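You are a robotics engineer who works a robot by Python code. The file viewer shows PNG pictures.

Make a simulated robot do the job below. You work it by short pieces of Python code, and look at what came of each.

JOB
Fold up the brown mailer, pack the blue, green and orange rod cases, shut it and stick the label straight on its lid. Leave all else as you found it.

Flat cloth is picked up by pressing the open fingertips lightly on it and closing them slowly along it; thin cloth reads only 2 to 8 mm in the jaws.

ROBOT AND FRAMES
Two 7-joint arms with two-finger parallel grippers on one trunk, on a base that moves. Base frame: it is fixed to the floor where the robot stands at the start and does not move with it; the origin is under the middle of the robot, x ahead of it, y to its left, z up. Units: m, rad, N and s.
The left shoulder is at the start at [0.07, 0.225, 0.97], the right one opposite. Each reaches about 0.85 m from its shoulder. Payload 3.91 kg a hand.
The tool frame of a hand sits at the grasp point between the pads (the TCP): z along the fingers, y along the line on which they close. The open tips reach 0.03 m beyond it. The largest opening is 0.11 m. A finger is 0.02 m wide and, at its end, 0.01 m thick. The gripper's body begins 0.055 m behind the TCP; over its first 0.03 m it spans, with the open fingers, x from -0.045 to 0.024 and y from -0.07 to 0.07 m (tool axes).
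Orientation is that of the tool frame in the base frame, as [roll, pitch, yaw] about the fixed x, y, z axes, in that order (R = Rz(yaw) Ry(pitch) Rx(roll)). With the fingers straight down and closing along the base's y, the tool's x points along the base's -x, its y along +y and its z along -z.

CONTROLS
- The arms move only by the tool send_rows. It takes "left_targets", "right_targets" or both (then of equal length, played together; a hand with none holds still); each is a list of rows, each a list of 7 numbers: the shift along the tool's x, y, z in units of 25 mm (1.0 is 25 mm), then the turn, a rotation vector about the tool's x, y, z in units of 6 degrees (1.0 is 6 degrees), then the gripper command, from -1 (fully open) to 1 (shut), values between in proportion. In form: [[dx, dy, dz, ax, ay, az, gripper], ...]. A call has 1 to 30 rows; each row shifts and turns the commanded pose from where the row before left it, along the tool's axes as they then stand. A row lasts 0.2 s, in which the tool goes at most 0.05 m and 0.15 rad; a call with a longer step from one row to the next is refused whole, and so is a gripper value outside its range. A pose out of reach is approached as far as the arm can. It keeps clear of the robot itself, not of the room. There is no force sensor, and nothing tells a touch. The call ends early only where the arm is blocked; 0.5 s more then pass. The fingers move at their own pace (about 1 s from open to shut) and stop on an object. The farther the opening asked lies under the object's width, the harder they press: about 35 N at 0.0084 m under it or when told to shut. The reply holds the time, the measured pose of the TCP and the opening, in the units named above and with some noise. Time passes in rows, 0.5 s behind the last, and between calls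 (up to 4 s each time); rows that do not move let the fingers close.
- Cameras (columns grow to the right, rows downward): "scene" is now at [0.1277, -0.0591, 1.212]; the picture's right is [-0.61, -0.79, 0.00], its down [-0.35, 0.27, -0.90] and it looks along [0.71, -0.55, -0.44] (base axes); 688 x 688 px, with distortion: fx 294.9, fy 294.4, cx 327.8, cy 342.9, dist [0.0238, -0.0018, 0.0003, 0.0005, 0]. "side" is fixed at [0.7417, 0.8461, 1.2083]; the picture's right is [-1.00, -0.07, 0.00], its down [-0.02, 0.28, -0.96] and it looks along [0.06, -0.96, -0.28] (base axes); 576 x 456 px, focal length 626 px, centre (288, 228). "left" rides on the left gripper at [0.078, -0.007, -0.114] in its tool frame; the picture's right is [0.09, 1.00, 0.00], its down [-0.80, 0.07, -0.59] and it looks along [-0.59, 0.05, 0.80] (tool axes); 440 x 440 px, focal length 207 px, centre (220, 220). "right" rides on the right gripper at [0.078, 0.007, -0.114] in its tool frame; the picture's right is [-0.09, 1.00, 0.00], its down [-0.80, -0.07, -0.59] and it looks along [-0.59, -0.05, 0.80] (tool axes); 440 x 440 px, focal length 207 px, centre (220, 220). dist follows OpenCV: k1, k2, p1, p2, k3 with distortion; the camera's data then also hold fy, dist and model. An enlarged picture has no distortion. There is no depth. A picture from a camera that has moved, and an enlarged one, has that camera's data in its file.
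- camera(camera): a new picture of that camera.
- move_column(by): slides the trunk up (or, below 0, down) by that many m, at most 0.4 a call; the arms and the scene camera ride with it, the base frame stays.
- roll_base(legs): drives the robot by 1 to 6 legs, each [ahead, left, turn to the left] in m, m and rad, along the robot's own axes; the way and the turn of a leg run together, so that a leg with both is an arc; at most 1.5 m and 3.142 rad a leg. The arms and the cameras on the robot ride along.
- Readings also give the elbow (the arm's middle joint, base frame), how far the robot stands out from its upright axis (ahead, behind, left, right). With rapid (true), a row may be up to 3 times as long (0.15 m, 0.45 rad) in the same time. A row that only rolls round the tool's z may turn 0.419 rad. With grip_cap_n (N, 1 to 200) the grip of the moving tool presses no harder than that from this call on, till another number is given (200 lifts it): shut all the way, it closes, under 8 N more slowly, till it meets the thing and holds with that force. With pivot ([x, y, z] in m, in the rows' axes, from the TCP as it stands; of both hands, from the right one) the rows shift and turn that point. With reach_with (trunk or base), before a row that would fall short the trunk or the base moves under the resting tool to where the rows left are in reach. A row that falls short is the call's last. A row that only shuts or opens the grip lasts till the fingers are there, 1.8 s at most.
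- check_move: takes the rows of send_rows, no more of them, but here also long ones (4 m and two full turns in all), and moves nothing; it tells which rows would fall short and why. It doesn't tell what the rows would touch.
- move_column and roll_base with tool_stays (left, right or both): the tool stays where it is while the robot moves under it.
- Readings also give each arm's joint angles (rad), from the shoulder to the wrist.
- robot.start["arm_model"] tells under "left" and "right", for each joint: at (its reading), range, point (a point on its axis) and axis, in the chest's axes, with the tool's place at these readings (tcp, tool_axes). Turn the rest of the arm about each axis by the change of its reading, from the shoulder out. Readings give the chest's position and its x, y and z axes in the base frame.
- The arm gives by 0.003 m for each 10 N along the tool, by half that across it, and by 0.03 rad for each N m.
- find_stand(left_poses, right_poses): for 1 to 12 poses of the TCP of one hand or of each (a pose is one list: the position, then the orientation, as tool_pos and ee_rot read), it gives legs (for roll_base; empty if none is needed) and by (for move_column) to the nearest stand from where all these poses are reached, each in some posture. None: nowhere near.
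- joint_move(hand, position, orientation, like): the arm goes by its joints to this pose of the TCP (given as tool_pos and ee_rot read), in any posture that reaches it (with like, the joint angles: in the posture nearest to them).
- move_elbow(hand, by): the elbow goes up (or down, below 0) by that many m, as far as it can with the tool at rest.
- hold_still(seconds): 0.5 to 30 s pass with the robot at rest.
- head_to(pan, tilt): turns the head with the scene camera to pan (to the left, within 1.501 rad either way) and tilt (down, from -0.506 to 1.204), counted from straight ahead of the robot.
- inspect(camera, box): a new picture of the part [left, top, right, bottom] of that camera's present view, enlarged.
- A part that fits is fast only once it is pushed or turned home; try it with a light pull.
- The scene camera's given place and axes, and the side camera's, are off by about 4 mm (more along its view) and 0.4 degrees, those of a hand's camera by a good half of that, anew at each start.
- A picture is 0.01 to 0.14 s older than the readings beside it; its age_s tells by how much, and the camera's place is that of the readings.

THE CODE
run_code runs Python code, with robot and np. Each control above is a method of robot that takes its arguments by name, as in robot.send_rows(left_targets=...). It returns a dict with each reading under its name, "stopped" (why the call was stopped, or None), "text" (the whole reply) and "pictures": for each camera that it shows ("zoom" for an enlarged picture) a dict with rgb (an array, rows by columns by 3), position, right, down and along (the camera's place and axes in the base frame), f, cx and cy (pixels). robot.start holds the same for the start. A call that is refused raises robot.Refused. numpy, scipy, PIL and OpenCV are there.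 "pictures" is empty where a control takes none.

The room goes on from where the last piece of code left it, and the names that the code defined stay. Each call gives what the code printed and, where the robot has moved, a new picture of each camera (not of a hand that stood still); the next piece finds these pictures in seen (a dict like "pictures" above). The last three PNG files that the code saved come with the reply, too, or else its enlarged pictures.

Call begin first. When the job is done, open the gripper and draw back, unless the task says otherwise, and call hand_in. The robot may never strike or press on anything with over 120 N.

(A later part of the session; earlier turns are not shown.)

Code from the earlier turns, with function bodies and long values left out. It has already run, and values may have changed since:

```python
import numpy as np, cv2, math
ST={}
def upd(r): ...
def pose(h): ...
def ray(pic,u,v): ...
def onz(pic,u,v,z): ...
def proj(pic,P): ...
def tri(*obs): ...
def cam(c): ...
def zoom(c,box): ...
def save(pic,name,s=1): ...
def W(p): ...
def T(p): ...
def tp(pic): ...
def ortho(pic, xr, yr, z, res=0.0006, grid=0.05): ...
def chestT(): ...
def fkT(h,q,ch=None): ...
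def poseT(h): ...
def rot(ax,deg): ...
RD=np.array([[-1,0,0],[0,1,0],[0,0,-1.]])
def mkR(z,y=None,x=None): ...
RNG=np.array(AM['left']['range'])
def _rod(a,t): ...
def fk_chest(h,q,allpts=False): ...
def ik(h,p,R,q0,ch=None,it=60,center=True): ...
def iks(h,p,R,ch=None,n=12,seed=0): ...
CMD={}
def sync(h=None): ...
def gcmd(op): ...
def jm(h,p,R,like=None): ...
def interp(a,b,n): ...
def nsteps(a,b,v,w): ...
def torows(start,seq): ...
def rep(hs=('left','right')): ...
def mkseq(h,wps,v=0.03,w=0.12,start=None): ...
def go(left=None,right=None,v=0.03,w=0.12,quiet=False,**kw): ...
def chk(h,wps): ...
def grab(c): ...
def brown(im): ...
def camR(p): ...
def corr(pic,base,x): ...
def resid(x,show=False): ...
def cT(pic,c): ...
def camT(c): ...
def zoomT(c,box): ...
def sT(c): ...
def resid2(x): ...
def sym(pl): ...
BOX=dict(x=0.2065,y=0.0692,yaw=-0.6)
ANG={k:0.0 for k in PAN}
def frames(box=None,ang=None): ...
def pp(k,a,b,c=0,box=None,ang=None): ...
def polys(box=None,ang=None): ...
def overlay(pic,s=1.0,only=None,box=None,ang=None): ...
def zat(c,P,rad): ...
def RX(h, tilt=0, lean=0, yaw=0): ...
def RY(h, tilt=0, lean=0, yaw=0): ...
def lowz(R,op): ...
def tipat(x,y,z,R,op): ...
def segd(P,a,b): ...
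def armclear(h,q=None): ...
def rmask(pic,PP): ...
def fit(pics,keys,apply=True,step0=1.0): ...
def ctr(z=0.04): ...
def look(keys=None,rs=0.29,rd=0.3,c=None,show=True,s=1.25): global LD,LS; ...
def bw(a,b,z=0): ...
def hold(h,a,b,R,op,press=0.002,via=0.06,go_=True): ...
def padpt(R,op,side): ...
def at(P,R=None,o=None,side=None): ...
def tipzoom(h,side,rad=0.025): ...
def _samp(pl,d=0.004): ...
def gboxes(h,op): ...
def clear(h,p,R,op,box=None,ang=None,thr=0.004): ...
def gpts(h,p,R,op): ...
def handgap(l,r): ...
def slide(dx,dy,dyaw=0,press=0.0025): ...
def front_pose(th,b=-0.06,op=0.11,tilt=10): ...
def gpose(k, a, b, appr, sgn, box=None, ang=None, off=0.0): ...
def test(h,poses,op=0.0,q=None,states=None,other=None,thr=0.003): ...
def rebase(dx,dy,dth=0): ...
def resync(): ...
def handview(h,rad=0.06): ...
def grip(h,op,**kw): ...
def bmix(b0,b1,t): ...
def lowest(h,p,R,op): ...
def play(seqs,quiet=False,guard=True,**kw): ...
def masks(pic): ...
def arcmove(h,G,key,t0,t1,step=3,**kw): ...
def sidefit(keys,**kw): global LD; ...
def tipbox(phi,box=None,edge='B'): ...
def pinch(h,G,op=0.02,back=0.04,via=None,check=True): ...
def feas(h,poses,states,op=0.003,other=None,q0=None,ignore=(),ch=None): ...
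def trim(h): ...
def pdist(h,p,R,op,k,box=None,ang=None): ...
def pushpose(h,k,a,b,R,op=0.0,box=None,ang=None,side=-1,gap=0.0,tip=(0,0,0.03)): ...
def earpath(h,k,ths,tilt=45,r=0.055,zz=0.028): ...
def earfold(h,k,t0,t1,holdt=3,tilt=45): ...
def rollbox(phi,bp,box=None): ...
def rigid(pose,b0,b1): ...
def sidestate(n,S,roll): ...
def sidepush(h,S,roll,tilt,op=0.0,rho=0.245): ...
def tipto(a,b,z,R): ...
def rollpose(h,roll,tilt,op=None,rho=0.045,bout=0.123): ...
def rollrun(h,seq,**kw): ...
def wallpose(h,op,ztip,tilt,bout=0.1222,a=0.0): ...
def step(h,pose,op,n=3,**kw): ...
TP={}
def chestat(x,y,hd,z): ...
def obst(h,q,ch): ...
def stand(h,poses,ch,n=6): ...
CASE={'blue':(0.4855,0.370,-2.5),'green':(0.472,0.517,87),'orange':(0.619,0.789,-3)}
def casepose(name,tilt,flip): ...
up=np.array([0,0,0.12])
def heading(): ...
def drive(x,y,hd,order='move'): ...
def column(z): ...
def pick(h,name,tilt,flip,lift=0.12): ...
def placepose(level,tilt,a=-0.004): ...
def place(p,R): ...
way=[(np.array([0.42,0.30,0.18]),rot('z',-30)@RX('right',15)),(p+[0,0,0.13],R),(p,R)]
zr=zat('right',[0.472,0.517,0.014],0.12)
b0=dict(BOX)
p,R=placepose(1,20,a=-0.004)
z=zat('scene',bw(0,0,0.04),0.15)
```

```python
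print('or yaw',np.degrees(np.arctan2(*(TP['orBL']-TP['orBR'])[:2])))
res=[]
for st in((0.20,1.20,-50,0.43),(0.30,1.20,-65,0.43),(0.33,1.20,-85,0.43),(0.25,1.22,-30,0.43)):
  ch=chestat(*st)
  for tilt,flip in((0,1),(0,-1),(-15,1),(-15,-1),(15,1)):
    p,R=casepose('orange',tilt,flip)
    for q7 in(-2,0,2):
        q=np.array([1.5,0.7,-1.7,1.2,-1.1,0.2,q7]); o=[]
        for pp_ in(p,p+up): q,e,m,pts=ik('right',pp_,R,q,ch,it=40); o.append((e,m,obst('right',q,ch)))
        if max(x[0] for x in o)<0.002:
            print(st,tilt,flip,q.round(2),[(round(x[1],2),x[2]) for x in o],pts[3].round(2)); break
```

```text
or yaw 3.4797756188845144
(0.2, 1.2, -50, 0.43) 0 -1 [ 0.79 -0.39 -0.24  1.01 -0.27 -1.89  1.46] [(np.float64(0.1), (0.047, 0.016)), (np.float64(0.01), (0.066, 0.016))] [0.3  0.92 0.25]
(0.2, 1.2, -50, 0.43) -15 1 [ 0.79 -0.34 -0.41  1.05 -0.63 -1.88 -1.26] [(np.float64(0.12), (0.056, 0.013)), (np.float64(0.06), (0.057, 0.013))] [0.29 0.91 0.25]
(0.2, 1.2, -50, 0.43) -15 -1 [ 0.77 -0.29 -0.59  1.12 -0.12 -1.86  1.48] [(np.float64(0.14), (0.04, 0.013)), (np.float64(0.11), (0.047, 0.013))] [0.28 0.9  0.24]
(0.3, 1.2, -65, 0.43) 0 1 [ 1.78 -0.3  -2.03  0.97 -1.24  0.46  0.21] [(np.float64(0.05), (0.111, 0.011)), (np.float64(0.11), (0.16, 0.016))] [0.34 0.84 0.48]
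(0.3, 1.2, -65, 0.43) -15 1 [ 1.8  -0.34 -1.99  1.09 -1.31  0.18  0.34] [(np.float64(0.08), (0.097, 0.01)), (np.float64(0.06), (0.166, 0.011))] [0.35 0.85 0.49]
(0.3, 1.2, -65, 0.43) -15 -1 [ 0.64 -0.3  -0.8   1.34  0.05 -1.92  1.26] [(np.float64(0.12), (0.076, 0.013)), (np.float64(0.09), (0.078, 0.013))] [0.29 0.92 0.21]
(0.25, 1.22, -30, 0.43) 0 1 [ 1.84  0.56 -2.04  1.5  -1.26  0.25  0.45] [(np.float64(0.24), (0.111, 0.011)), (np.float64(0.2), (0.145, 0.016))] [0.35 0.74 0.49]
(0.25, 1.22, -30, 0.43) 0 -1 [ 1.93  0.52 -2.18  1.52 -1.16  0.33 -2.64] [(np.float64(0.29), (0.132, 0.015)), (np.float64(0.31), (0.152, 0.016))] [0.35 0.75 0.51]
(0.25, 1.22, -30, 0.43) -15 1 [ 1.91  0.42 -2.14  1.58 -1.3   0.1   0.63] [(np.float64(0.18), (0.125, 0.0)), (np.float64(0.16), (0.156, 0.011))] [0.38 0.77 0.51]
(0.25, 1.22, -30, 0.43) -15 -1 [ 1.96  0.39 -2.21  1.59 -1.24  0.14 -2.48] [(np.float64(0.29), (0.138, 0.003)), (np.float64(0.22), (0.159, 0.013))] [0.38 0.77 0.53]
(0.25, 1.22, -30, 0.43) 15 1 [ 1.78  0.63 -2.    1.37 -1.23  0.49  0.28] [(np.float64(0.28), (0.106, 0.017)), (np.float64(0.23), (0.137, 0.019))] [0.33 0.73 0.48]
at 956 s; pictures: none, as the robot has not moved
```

```python
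go(right=([0.0,-0.3,0.33],RX('right',15)),quiet=True)
drive(-0.47,0.45,0)
qt=np.array([-0.25,0.12,0,0.9,0,-0.65,0]); P,R,pts,_=fkT('left',qt); c=T(ST['chest position']); print(P-c,pts[3]-c,R[:,2])
go(left=([-0.18,0.78,0.25],),quiet=True)
try:
    jm('left',P,R,qt)
except Exception as e: print(e)
rep(); print(ST['left_joint angles'],ST['stands out'])
upd(robot.head_to(pan=1.2,tilt=0.7))
```

```text
chest [-0.4691  0.4542  0.4408] -0.3
[ 0.2179  0.3103 -0.7796] [ 0.0146  0.2621 -0.294 ] [ 0.0034  0.1141 -0.9935]
STOP stopped (left hand): the arm was blocked; the commanded pose is now the measured one
l p [-0.0221  0.6434  0.0446] err mm [0. 0. 0.] deg [0. 0. 0.] open 0.1099 jm 0.56(j5)
r p [-0.1512  0.2467  0.3306] err mm [ 4.8 -0.2 -1.4] deg [0.1 0.3 0.2] open 0.0705 jm 0.01(j5)
[1.175, 1.056, -1.602, 1.693, -0.909, 0.269, 1.004] [0.519, 0.265, 0.543, 0.574]
at 970 s; pictures: scene, right, left, side
```

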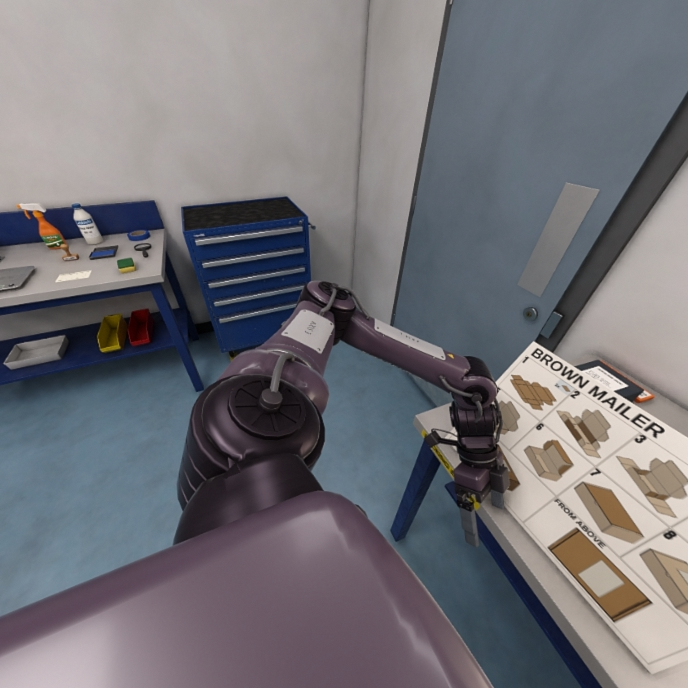

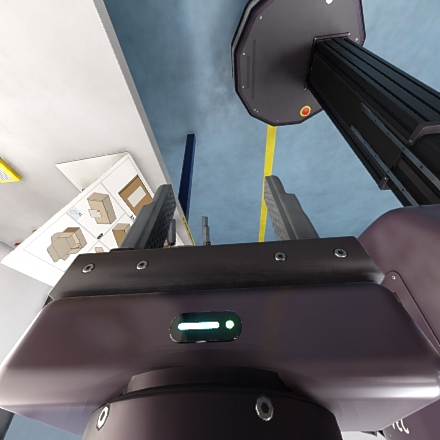

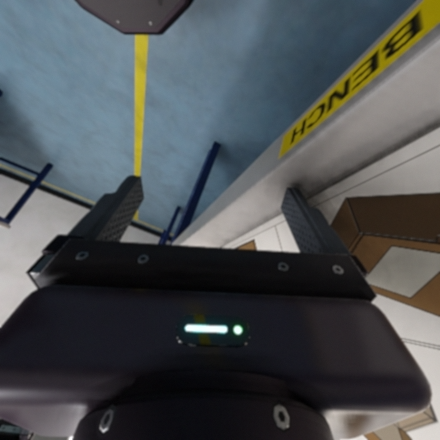

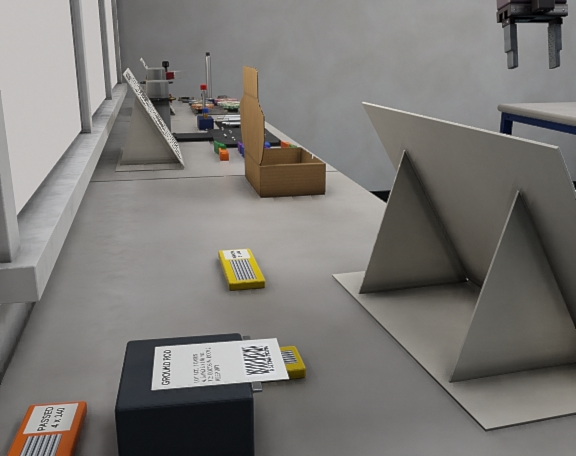

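```python
go(left=[(CMD['left'][0]+[-0.02,0,0.03],),(CMD['left'][0]+[-0.10,0.05,0.08],)],v=0.015)
go(right=(CMD['right'][0]+[0.03,-0.05,-0.03],),quiet=True)
drive(-0.72,0.55,0)
c=T(ST['chest position']); P,R,pts,_=fkT('left',qt); print(P,CMD['left'][0])
q0=np.array(ST['left_joint angles'])
print('max X on a straight joint path',max(fkT('left',q0+(qt-q0)*t)[0][0] for t in np.linspace(0,1,11)))
```

```text
l p [-0.1217  0.6966  0.1253] err mm [0.4 3.2 0.7] deg [-1.   1.3 -0.9] open 0.11 jm 0.41(j4)
chest [-0.7223  0.5507  0.4413] 0.2
[-0.5072  0.8629 -0.3383] [-0.3788  0.7928  0.1238]
max X on a straight joint path -0.11103181105683224
at 978 s; pictures: scene, right, left, side
```

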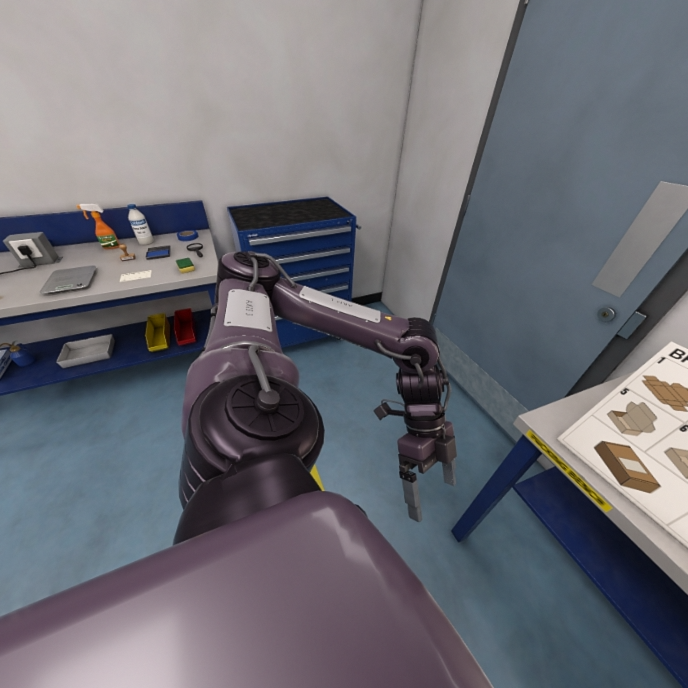

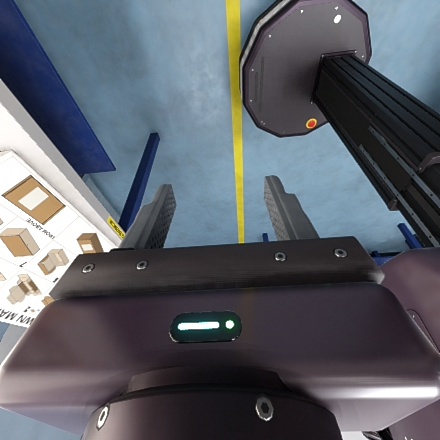

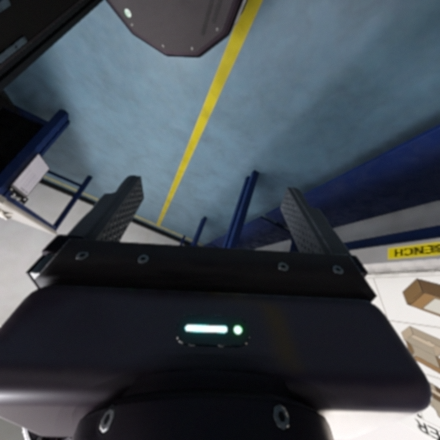

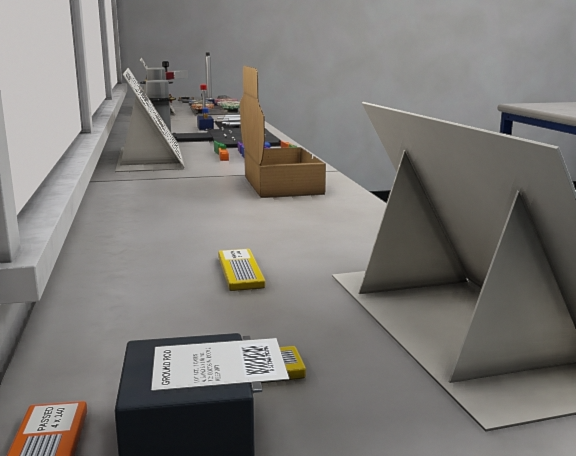

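```python
Rt=rot('x',0)@RX('left',0)
tgt=c+np.array([0.13,0.29,-0.80]); chk('left',[(c+[0.25,0.30,-0.55],RX('left',5)),(tgt,Rt)])
go(left=[(c+[0.25,0.30,-0.55],RX('left',5),0.03),(tgt,Rt)],v=0.03)
print(ST['left_joint angles'],T(ST['left_elbow'])-T(ST['chest position']),ST['stands out'])
```

```text
every row is in reach
l p [-0.5915  0.8413 -0.3572] err mm [0.8 0.6 1.5] deg [ 0.1  0.2 -0.1] open 0.0294 jm 0.65(j3)
[0.271, 0.552, -1.916, 0.857, -0.084, -0.255, 0.311] [ 0.1302  0.3659 -0.2551] [0.406, 0.265, 0.437, 0.585]
at 983 s; pictures: scene, left, side
```

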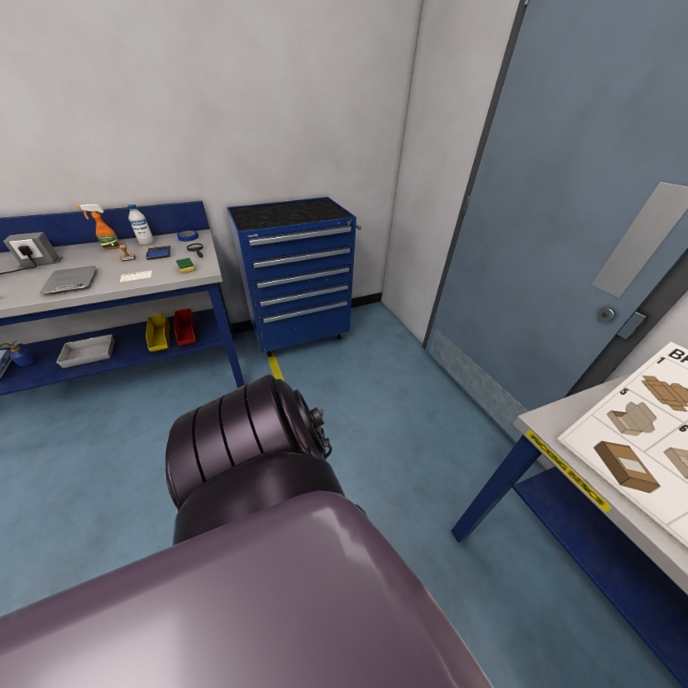

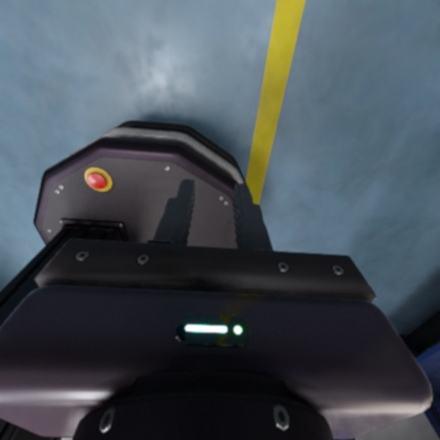

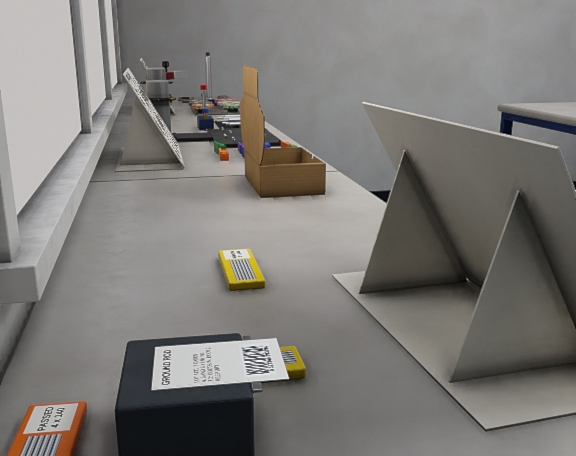

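```python
column(0.55); print(CMD['right'][0])
drive(-0.60,1.45,0); drive(0.08,1.42,-30)
upd(robot.head_to(pan=-0.35,tilt=0.8))
```

```text
[-0.3747  0.2952  0.4124]
chest [-0.5946  1.4428  0.5497] -0.5
chest [0.085  1.4209 0.5511] -30.1
at 1003 s; pictures: scene, right, left, side
```

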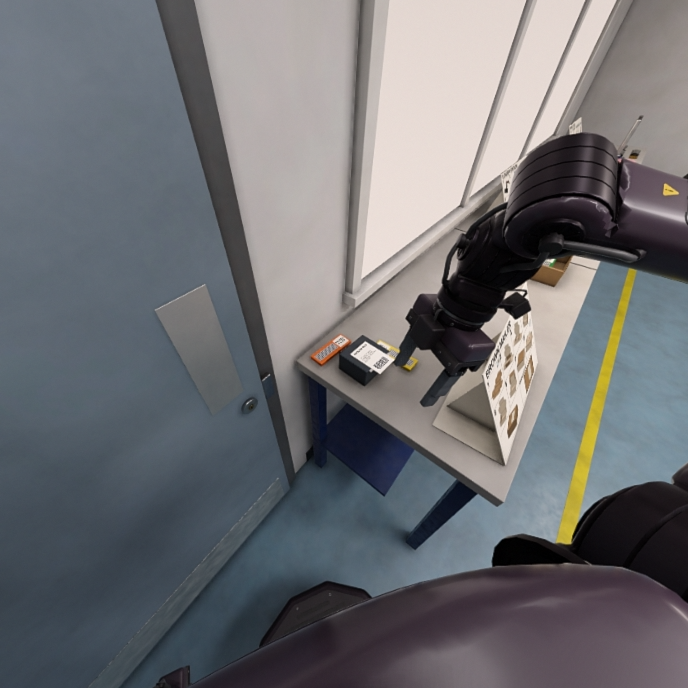

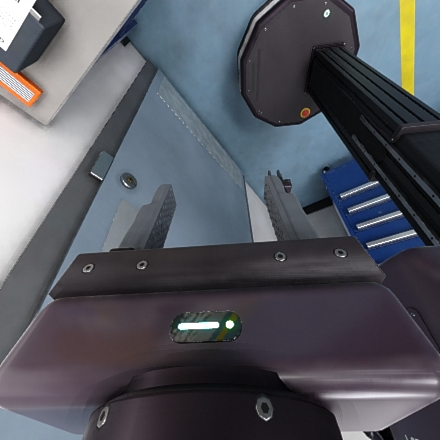

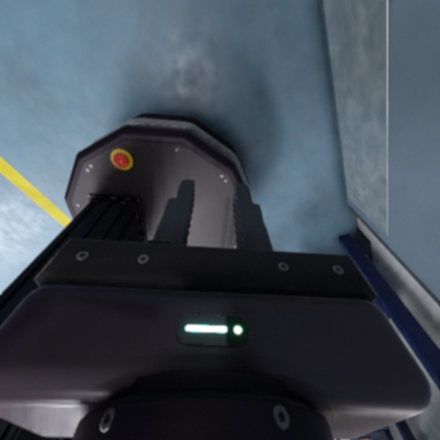

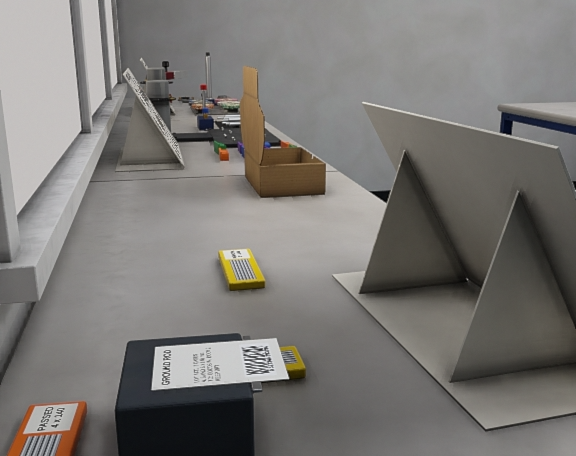

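```python
drive(0.22,1.215,-30); print(CMD['right'][0],T(ST['left_elbow']),T(ST['right_elbow']))
def orangepose(x,y,yw,lean=5):
    R=rot('z',yw)@rot('y',-lean)@rot('z',-90)@RD
    p=np.array([x,y,0.007])-R@np.array([0,0,0.0255]); p[2]=0.0012-lowz(R,0.068); return p,R
p,R=orangepose(0.619,0.789,-3.5)
way=[([0.43,0.82,0.33],rot('z',40)@RX('right',5)),([0.45,0.82,0.28],rot('z',110)@RX('right',0)),([0.47,0.81,0.25],R)]
chk('right',way)
go(right=way,w=0.14); print(ST['right_joint angles'],obst('right',ST['right_joint angles'],None))
column(0.45); print(CMD['right'][0],obst('right',ST['right_joint angles'],None))
upd(robot.head_to(pan=-0.3,tilt=0.8))
```

```text
chest [0.2237 1.2139 0.5506] -30.3
[0.3966 0.8188 0.4152] [0.5246 1.4625 0.2958] [0.078  0.7071 0.6208]
every row is in reach
r p [0.4695 0.81   0.2493] err mm [-0.5 -0.  -0.7] deg [-0.2  0.2 -0.2] open 0.0705 jm 0.34(j5)
[1.976, 0.942, -2.201, 2.096, -1.131, 0.003, -2.513] (0.219, 0.181)
[0.4705 0.8088 0.1467] (0.143, 0.184)
at 1019 s; pictures: scene, right, left, side
```

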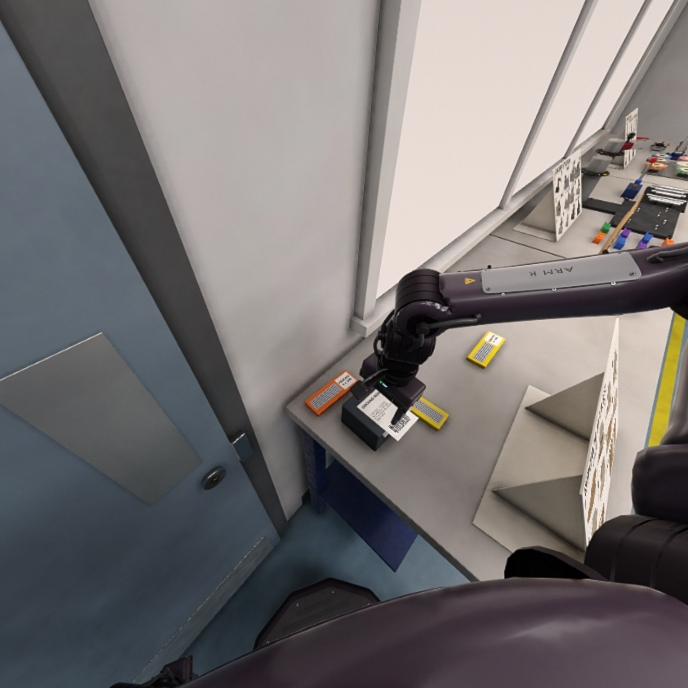

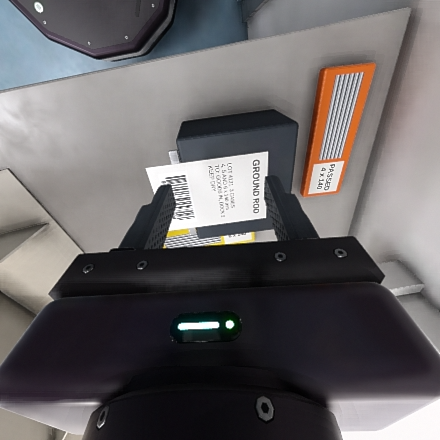

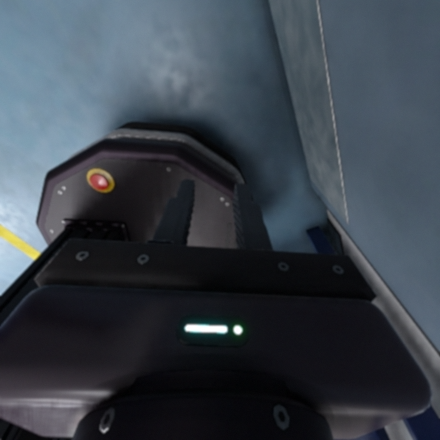

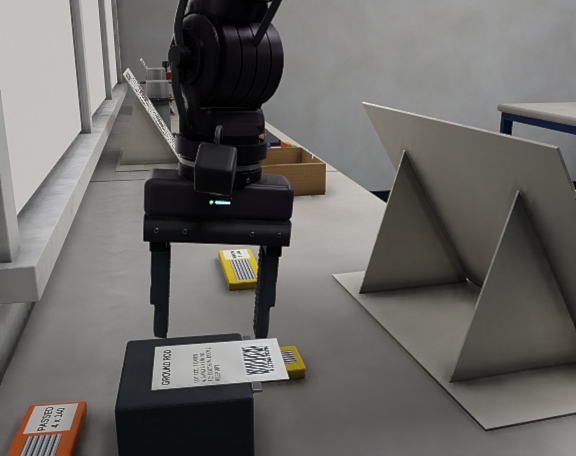

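```python
zr=zat('right',[0.62,0.79,0.014],0.12); zl=zat('right',[0.465,0.785,0.075],0.085)
a=ortho(zr,(0.53,0.73),(0.69,0.91),0.014,res=0.0003,grid=0.02); b=ortho(zl,(0.38,0.58),(0.70,0.88),0.0745,res=0.0003,grid=0.02)
save(np.hstack([a,b[:a.shape[0]]]),'a.png')
s=sT('scene'); print('wall foot',onz(s,303,505,-0.86),onz(s,288,519,-0.86),'table corner',onz(s,286,407,0))
```

```text
wall foot [ 0.689  0.903 -0.86 ] [ 0.6975  0.9883 -0.86  ] table corner [ 0.6801  0.9024 -0.    ]
at 1019 s; pictures: a.png
```

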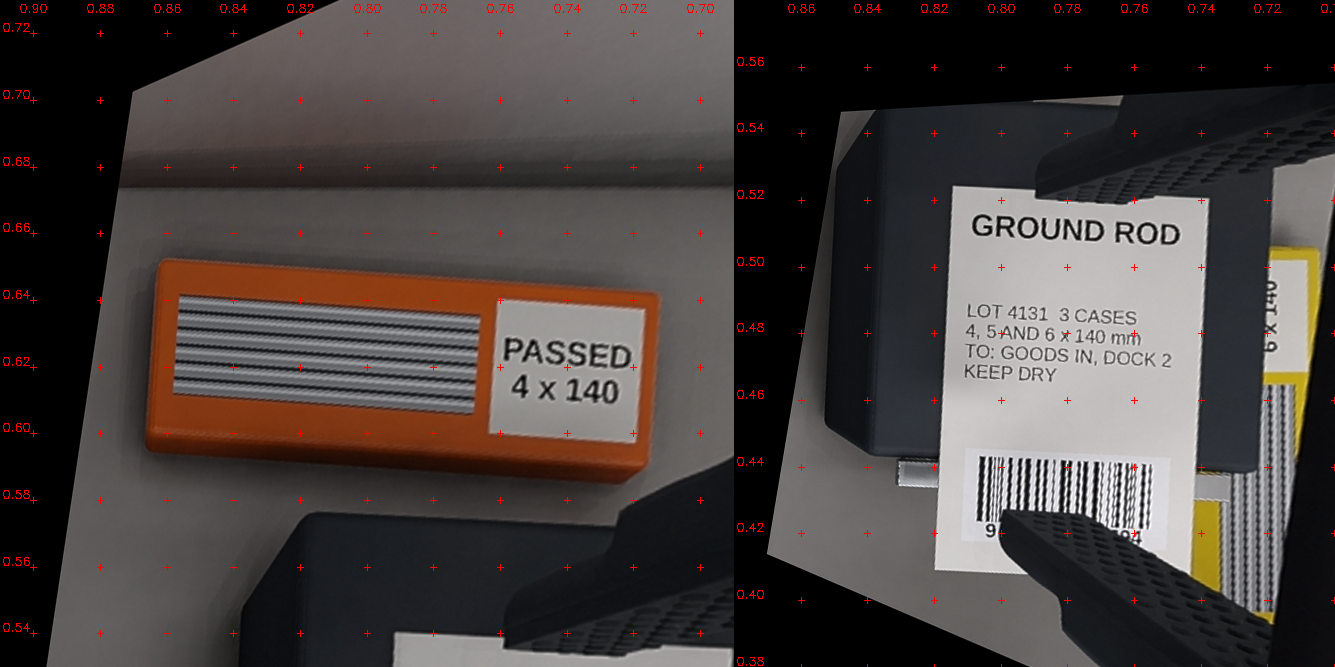

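```python
p,R=orangepose(0.6215,0.789,-4.0); print(p)
go(right=[(p+[-0.05,0,0.12],R,0.068),(p+[-0.004,0,0.10],)],v=0.015); print(obst('right',ST['right_joint angles'],None),ST['right_joint angles'])
go(right=(p+[-0.001,0,0.03],),v=0.01)
z=zat('side',p+[0,0,0.12],0.16); save(z,'a.png')
```

```text
[0.6193 0.7892 0.0348]
r p [0.6145 0.7886 0.1363] err mm [-0.8 -0.5  1.5] deg [-0.  -0.1  0.3] open 0.0677 jm 0.37(j5)
(0.15, 0.039) [1.817, 0.539, -2.108, 1.513, -1.093, 0.188, -2.621]
r p [0.6185 0.7882 0.0641] err mm [ 0.2 -1.  -0.7] deg [-0.  -0.1  0.3] open 0.0677 jm 0.35(j7)
at 1023 s; pictures: scene, right, side, a.png
```

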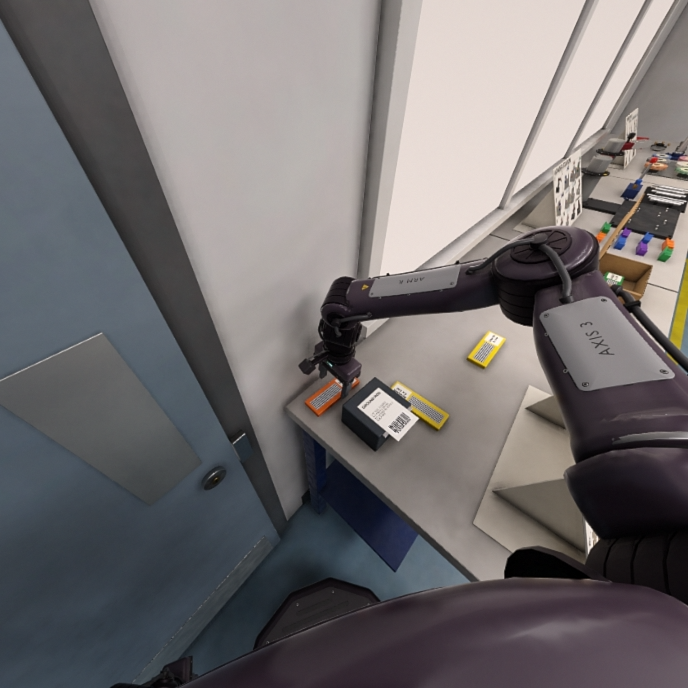

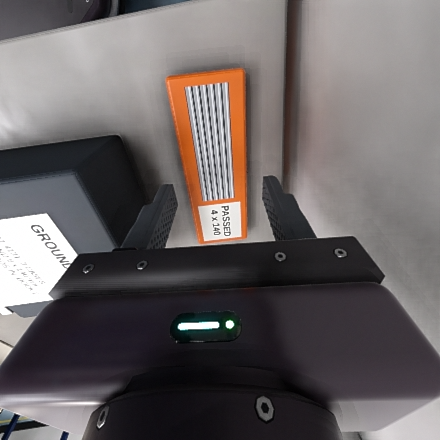

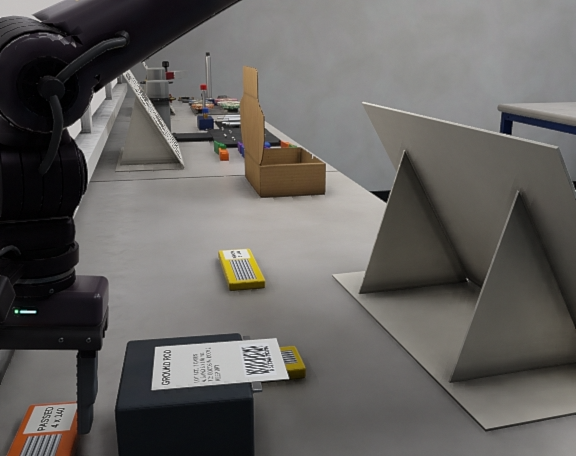

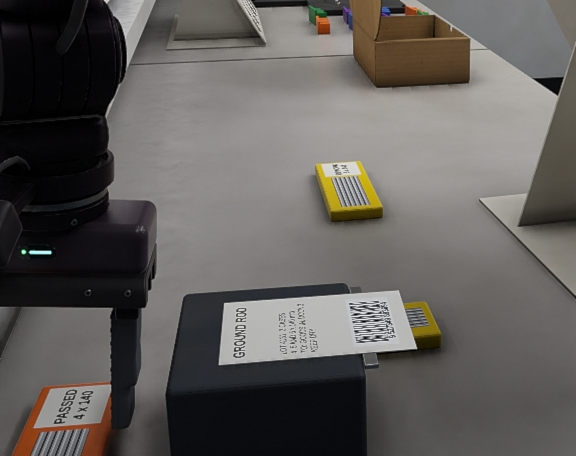

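```python
go(right=(p+[0,0,0.0003],),v=0.004)
grip('right',0.0,grip_cap_n=40); assert 0.045<ST['right_opening']<0.056
go(right=(p+[-0.002,0,0.02],),v=0.004,quiet=True); go(right=(p+[-0.006,0,0.11],),v=0.012)
go(right=([0.45,0.83,0.24],rot('z',-4)@rot('z',-90)@RD),v=0.02)
zr=zat('right',CMD['right'][0]+[0,0.03,-0.02],0.09); save(zr,'a.png')
```

```text
r p [0.6187 0.788  0.0367] err mm [-0.6 -1.1  1.6] deg [-0.  -0.1  0.3] open 0.0677 jm 0.34(j7)
r p [0.6182 0.788  0.0363] err mm [-1.1 -1.2  1.2] deg [ 0.1  0.  -0.1] open 0.0538 jm 0.34(j7)
r p [0.6134 0.7902 0.145 ] err mm [0.1 1.  0.2] deg [ 0.1  0.  -0.1] open 0.0534 jm 0.35(j5)
r p [0.4492 0.8283 0.2401] err mm [-0.8 -1.7  0.1] deg [-0.  -0.1  0. ] open 0.0534 jm 0.14(j5)
at 1033 s; pictures: scene, right, side, a.png
```

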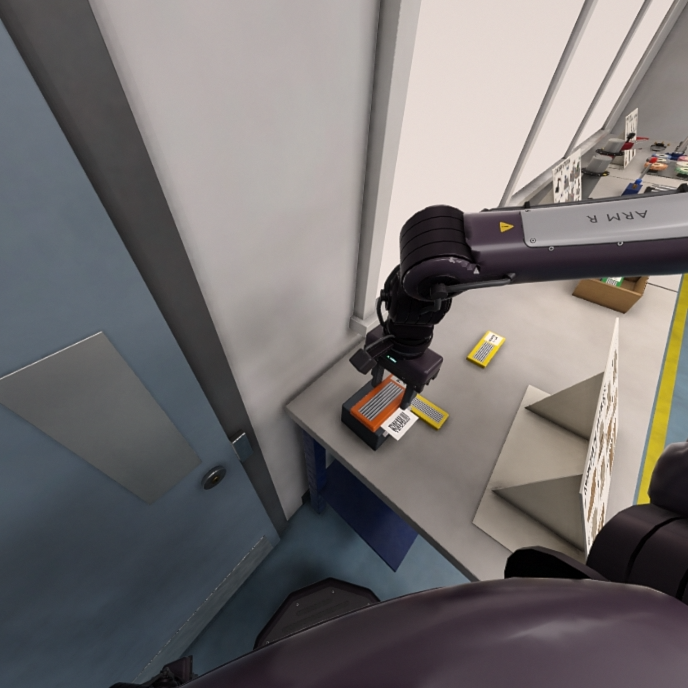

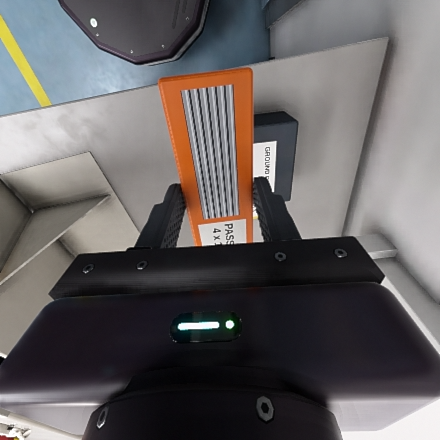

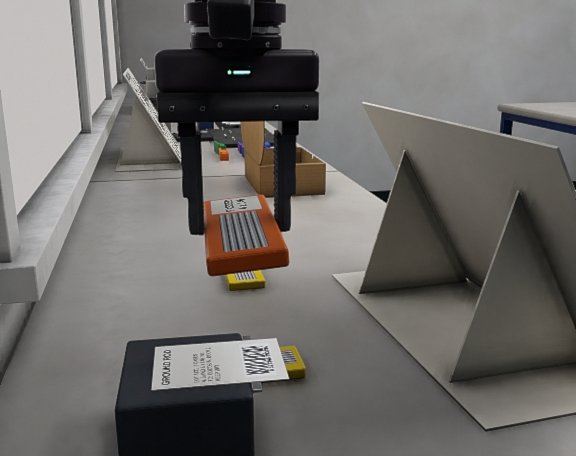

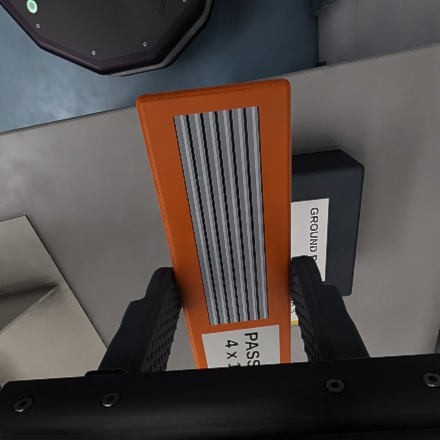

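```python
column(0.56); print(CMD['right'][0])
drive(0.08,1.42,0); drive(-0.58,1.42,0); drive(-0.58,0.6,0); drive(-0.50,-0.10,0); drive(-0.32,-0.10,0); column(0.44)
upd(robot.head_to(pan=-0.15,tilt=0.9))
b0=dict(BOX); look(['x','y','yaw'],show=False,c=ctr(0.1)); assert abs(BOX['x']-b0['x'])<0.004 and abs(BOX['y']-b0['y'])<0.004
P=bw(-0.004,0); p,R=orangepose(P[0],P[1],BOX['yaw']); p[2]+=0.0022+2*0.0143+0.0015
print(CMD['right'][0],p,clear('right',p,R,0.07,thr=0.012),ST['right_opening'])
chk('right',[(p+[0,0,0.10],R),(p,R)])
```

```text
[0.4509 0.8281 0.3533]
chest [0.0847 1.4182 0.5593] 0.3
chest [-0.5684  1.4275  0.5596] -1.1
chest [-0.5865  0.5997  0.5593] -0.6
chest [-0.4982 -0.0948  0.5594] 0.3
chest [-0.3181 -0.1013  0.5581] -0.1
fit {'x': 0.2006, 'y': -0.2321, 'yaw': 0.5} cost 10821
[ 0.0731 -0.3202  0.2316] [ 0.1943 -0.2321  0.0671] {} 0.0534
every row is in reach
at 1070 s; pictures: scene, right, left, side, 920_zoom.png, 922_zoom.png
```

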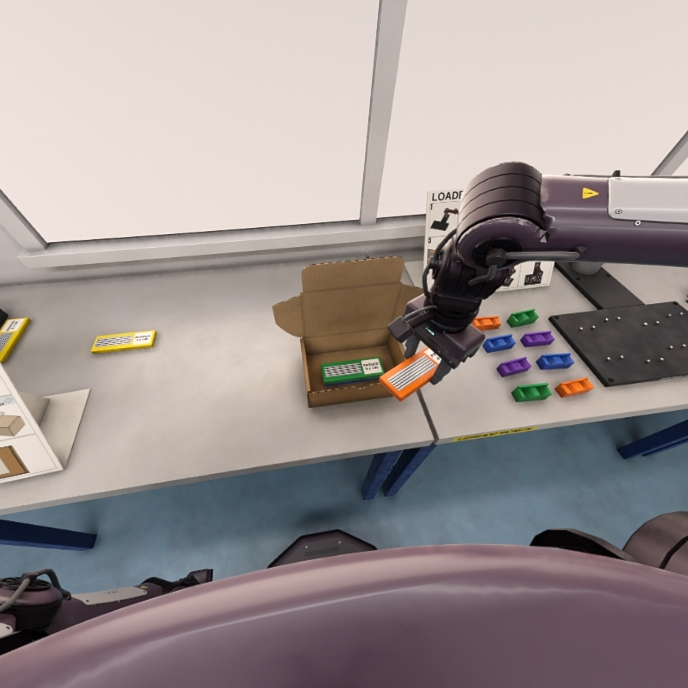

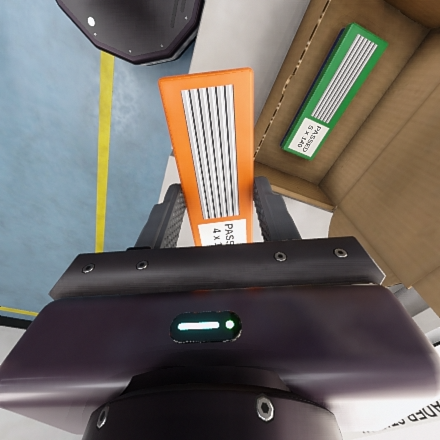

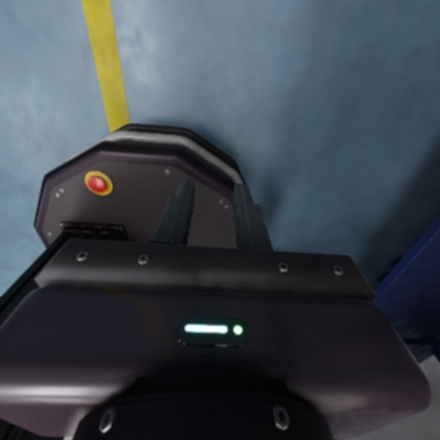

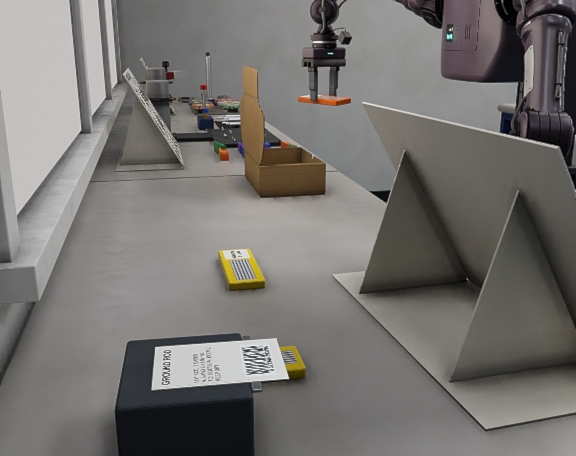

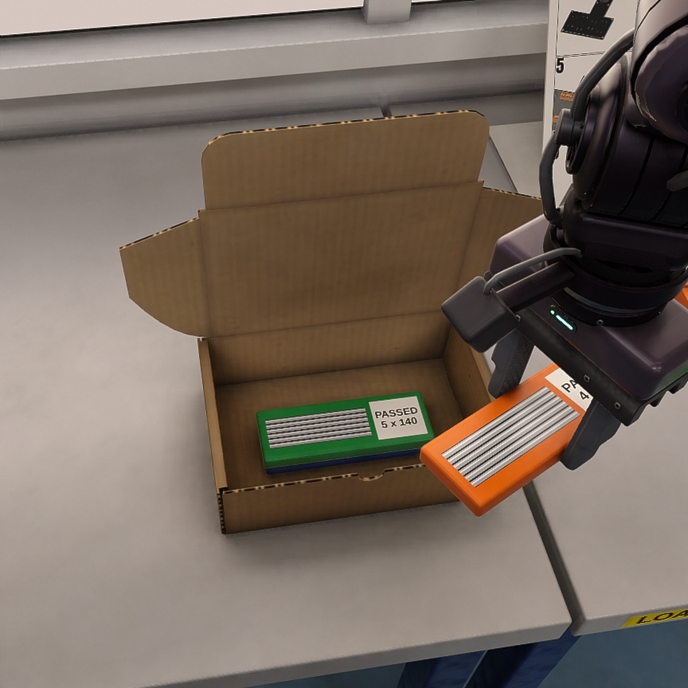

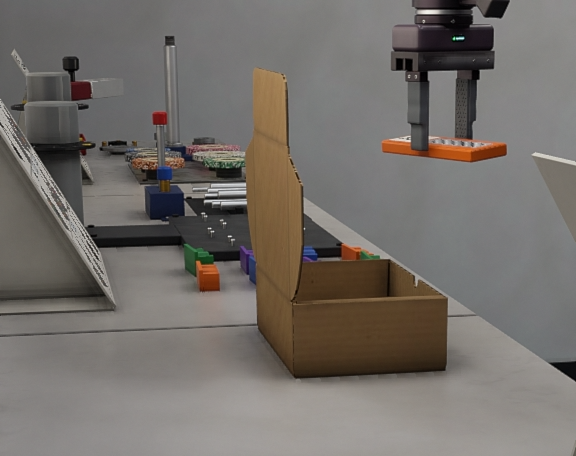

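```python
R=rot('z',BOX['yaw'])@rot('y',-2)@rot('z',-90)@RD; P=bw(-0.0035,0); p=np.array([P[0]-0.001,P[1]-0.0005,0.066])
go(right=[(p+[-0.06,-0.02,0.13],R),(p+[0,0,0.10],)],v=0.02,quiet=True); go(right=(p+[0,0,0.008],),v=0.012)
for dz in(0.004,0.001,-0.001,-0.003):
    go(right=(p+[0,0,dz],),v=0.0015)
    if poseT('right')[0][2]-CMD['right'][0][2]>0.0015 and dz<0.002: break
grip('right',0.07); go(right=(p+[0,0,0.03],),v=0.008,quiet=True); go(right=[(p+[0,0,0.09],),(p+[-0.13,-0.15,0.14],)],quiet=True)
z=zat('scene',bw(0,0,0.04),0.15); save(z,'a.png',0.9)
```

```text
r p [ 0.1962 -0.233   0.0749] err mm [ 0.1 -0.5  0.9] deg [-0.2 -0.   0. ] open 0.0534 jm 0.41(j5)
r p [ 0.197  -0.2323  0.0698] err mm [ 1.   0.3 -0.2] deg [-0.2 -0.   0. ] open 0.0534 jm 0.42(j5)
r p [ 0.197  -0.2331  0.068 ] err mm [ 1.  -0.5  1. ] deg [ 0.  -0.2  0.1] open 0.0534 jm 0.42(j3)
r p [ 0.197  -0.233   0.0679] err mm [ 1.  -0.4  2.9] deg [ 0.  -0.3  0. ] open 0.0534 jm 0.42(j3)
r p [ 0.1958 -0.232   0.0652] err mm [-0.3  0.6  0.2] deg [ 0.1  0.2 -0.1] open 0.0696 jm 0.42(j3)
at 1082 s; pictures: scene, right, side, a.png
```

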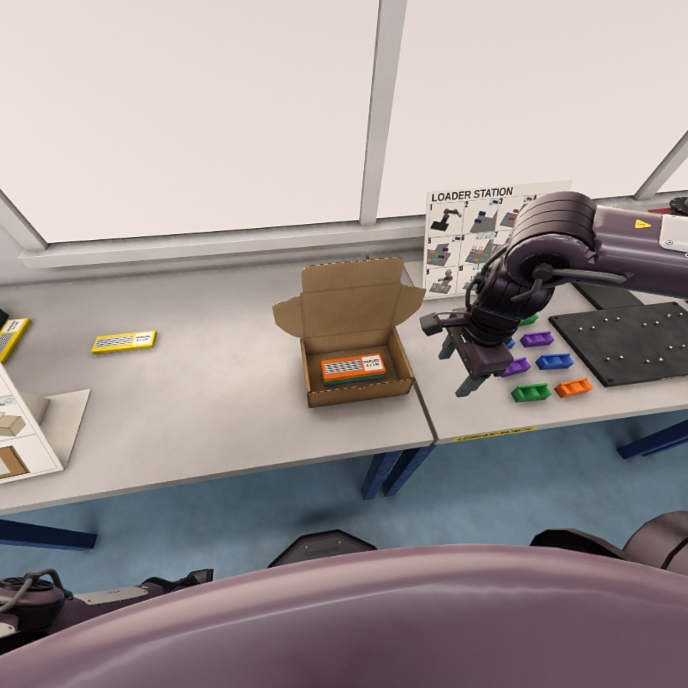

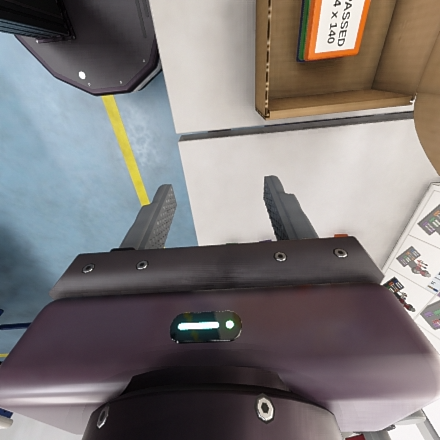

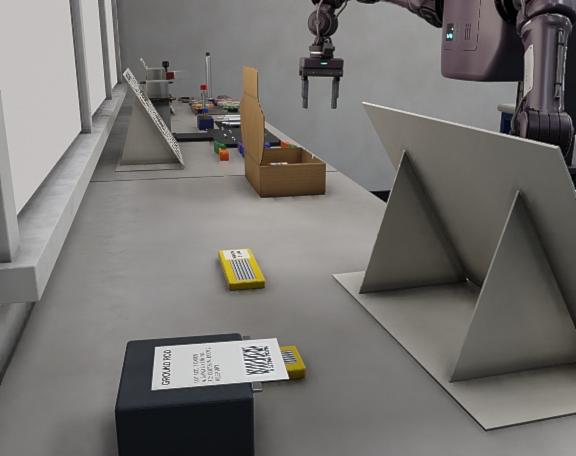

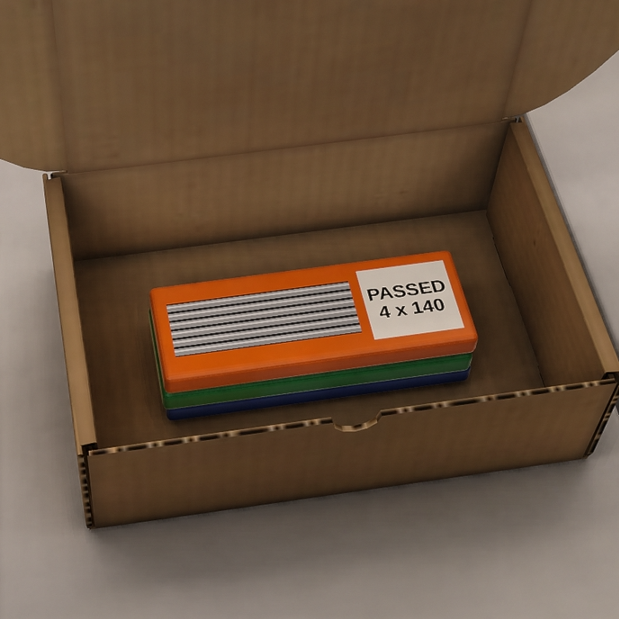

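```python
go(right=[([0.06,-0.42,0.24],rot('z',-90)@CMD['right'][1]),([0.06,-0.46,0.27],RX('right',20))],w=0.14); print(ST['right_joint angles'])
drive(-0.68,-0.15,0)
c=T(ST['chest position'])
go(left=[(c+[0.25,0.30,-0.55],RX('left',5),0.03),(c+[0.38,0.28,-0.30],RX('left',20)),(c+[0.38,0.26,-0.17],RX('left',20))],v=0.03); print(ST['left_joint angles'])
GD={'left':('dL',0.252,0.145,205,1),'right':('dR',0.252,-0.145,155,-1)}
def dst(psi,lam): return (dict(BOX),dict(ANG,dL=psi,dR=psi,lid=lam))
sts=[dst(*x) for x in((0,0),(30,0),(60,0),(93,0),(93,15),(93,30),(93,45),(93,52))]
for h in GD: print(h,gpose(*GD[h])[1][:,0])
for st in((-0.33,-0.232,0,0.50),(-0.40,-0.232,0,0.50),(-0.36,-0.232,0,0.57)):
    for h in GD:
        n=GD[h][0]; print(st,h,feas(h,[gpose(*GD[h],box=b,ang=a) for b,a in sts],sts,ignore=['tip:'+n,'fing:'+n],ch=chestat(*st),q0=np.array([1.6,0.8,-1.7,1.3,-1.1,0.4,0.9])), [round(float(np.minimum(q-RNG[:,0],RNG[:,1]-q).min()),2) for q in feas.q])
print([handgap((*gpose(*GD['left'],box=b,ang=a),0.003),(*gpose(*GD['right'],box=b,ang=a),0.003)) for b,a in sts])
```

```text
r p [ 0.061  -0.4428  0.2556] err mm [  1.   17.2 -14.4] deg [-6.9 -5.9 37.3] open 0.0696 jm 0.00(j5)
[2.644, 1.255, -2.548, 2.007, -1.464, 0.485, -0.033]
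chest [-0.6854 -0.148   0.4404] -0.3
l p [-0.3034  0.1114  0.2699] err mm [ 2.  -0.6 -0.5] deg [ 0.2  0.3 -0. ] open 0.0294 jm 0.00(j5)
[2.073, 1.36, -1.808, 2.147, -1.466, 0.464, 0.855]
left [ 0.0074 -0.9063  0.4226]
right [-0.0232  0.906   0.4226]
(-0.33, -0.232, 0, 0.5) left ('m0.00 e0.168', array([ 1.1,  0.3, -0.5,  0.8, -1.5, -0.5,  3. ]), {}, None, None) [0.0, 0.0, 0.26, 0.25, 0.21, 0.21, 0.14, 0.12]
(-0.33, -0.232, 0, 0.5) right ('m0.00 e0.157', array([ 1.1,  0.3, -0.5,  0.7, -1.5, -0.5,  3. ]), {}, None, None) [0.0, 0.0, 0.25, 0.27, 0.27, 0.2, 0.14, 0.11]
(-0.4, -0.232, 0, 0.5) left ('m0.00 e1.997', array([ 1.5, -0. , -2.3,  0.1, -1.2,  1.1,  3. ]), {}, None, None) [0.0, 0.0, 0.0, 0.0, 0.0, 0.0, 0.0, 0.0]
(-0.4, -0.232, 0, 0.5) right ('m0.00 e1.998', array([ 1.5, -0. , -2.3,  0.1, -1.1,  1.2,  3. ]), {}, None, None) [0.0, 0.0, 0.0, 0.0, 0.0, 0.0, 0.0, 0.0]
(-0.36, -0.232, 0, 0.57) left ('m0.00 e0.001', array([ 1.2,  0.2, -0.8,  0.2, -1.4, -0.3,  3. ]), {}, None, None) [0.0, 0.14, 0.15, 0.2, 0.13, 0.12, 0.1, 0.07]
(-0.36, -0.232, 0, 0.57) right ('m0.00 e2.012', array([ 1.3,  0.1, -1.4,  0.1, -1.4,  0.2,  3. ]), {}, None, None) [0.0, 0.0, 0.0, 0.0, 0.0, 0.0, 0.0, 0.0]
[0.1957, 0.1739, 0.1609, 0.084, 0.084, 0.084, 0.084, 0.084]
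at 1098 s; pictures: scene, right, left, side
```

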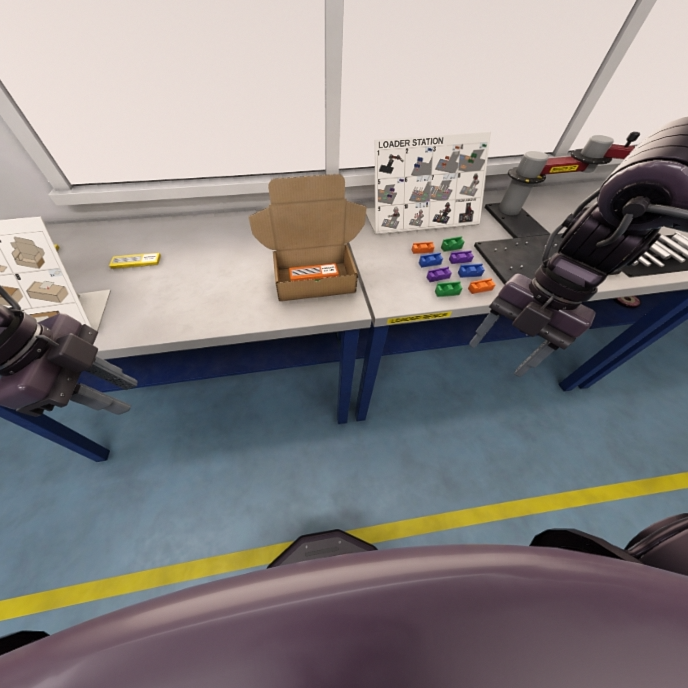

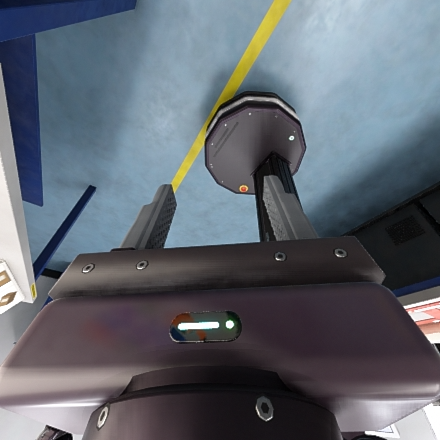

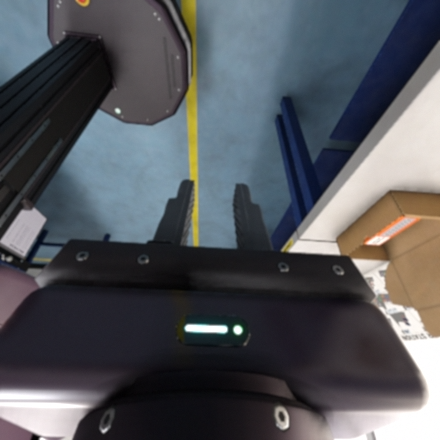

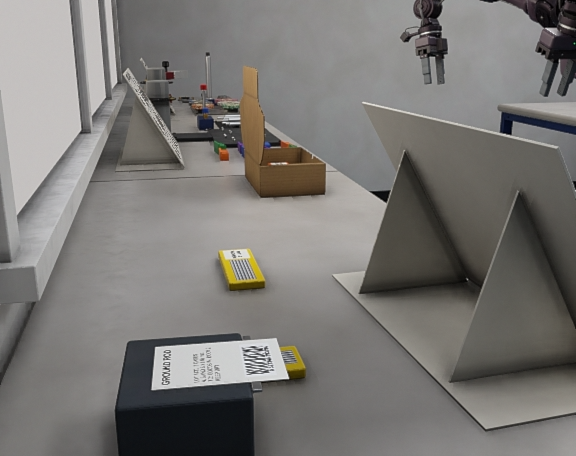

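```python
look(c=np.array([0.22,-0.232,0.13]),rs=0.3,rd=0.3)
f=camT('scene'); save(f,'b.png',1.3)
```

```text
at 1098 s; pictures: a.png, b.png
```

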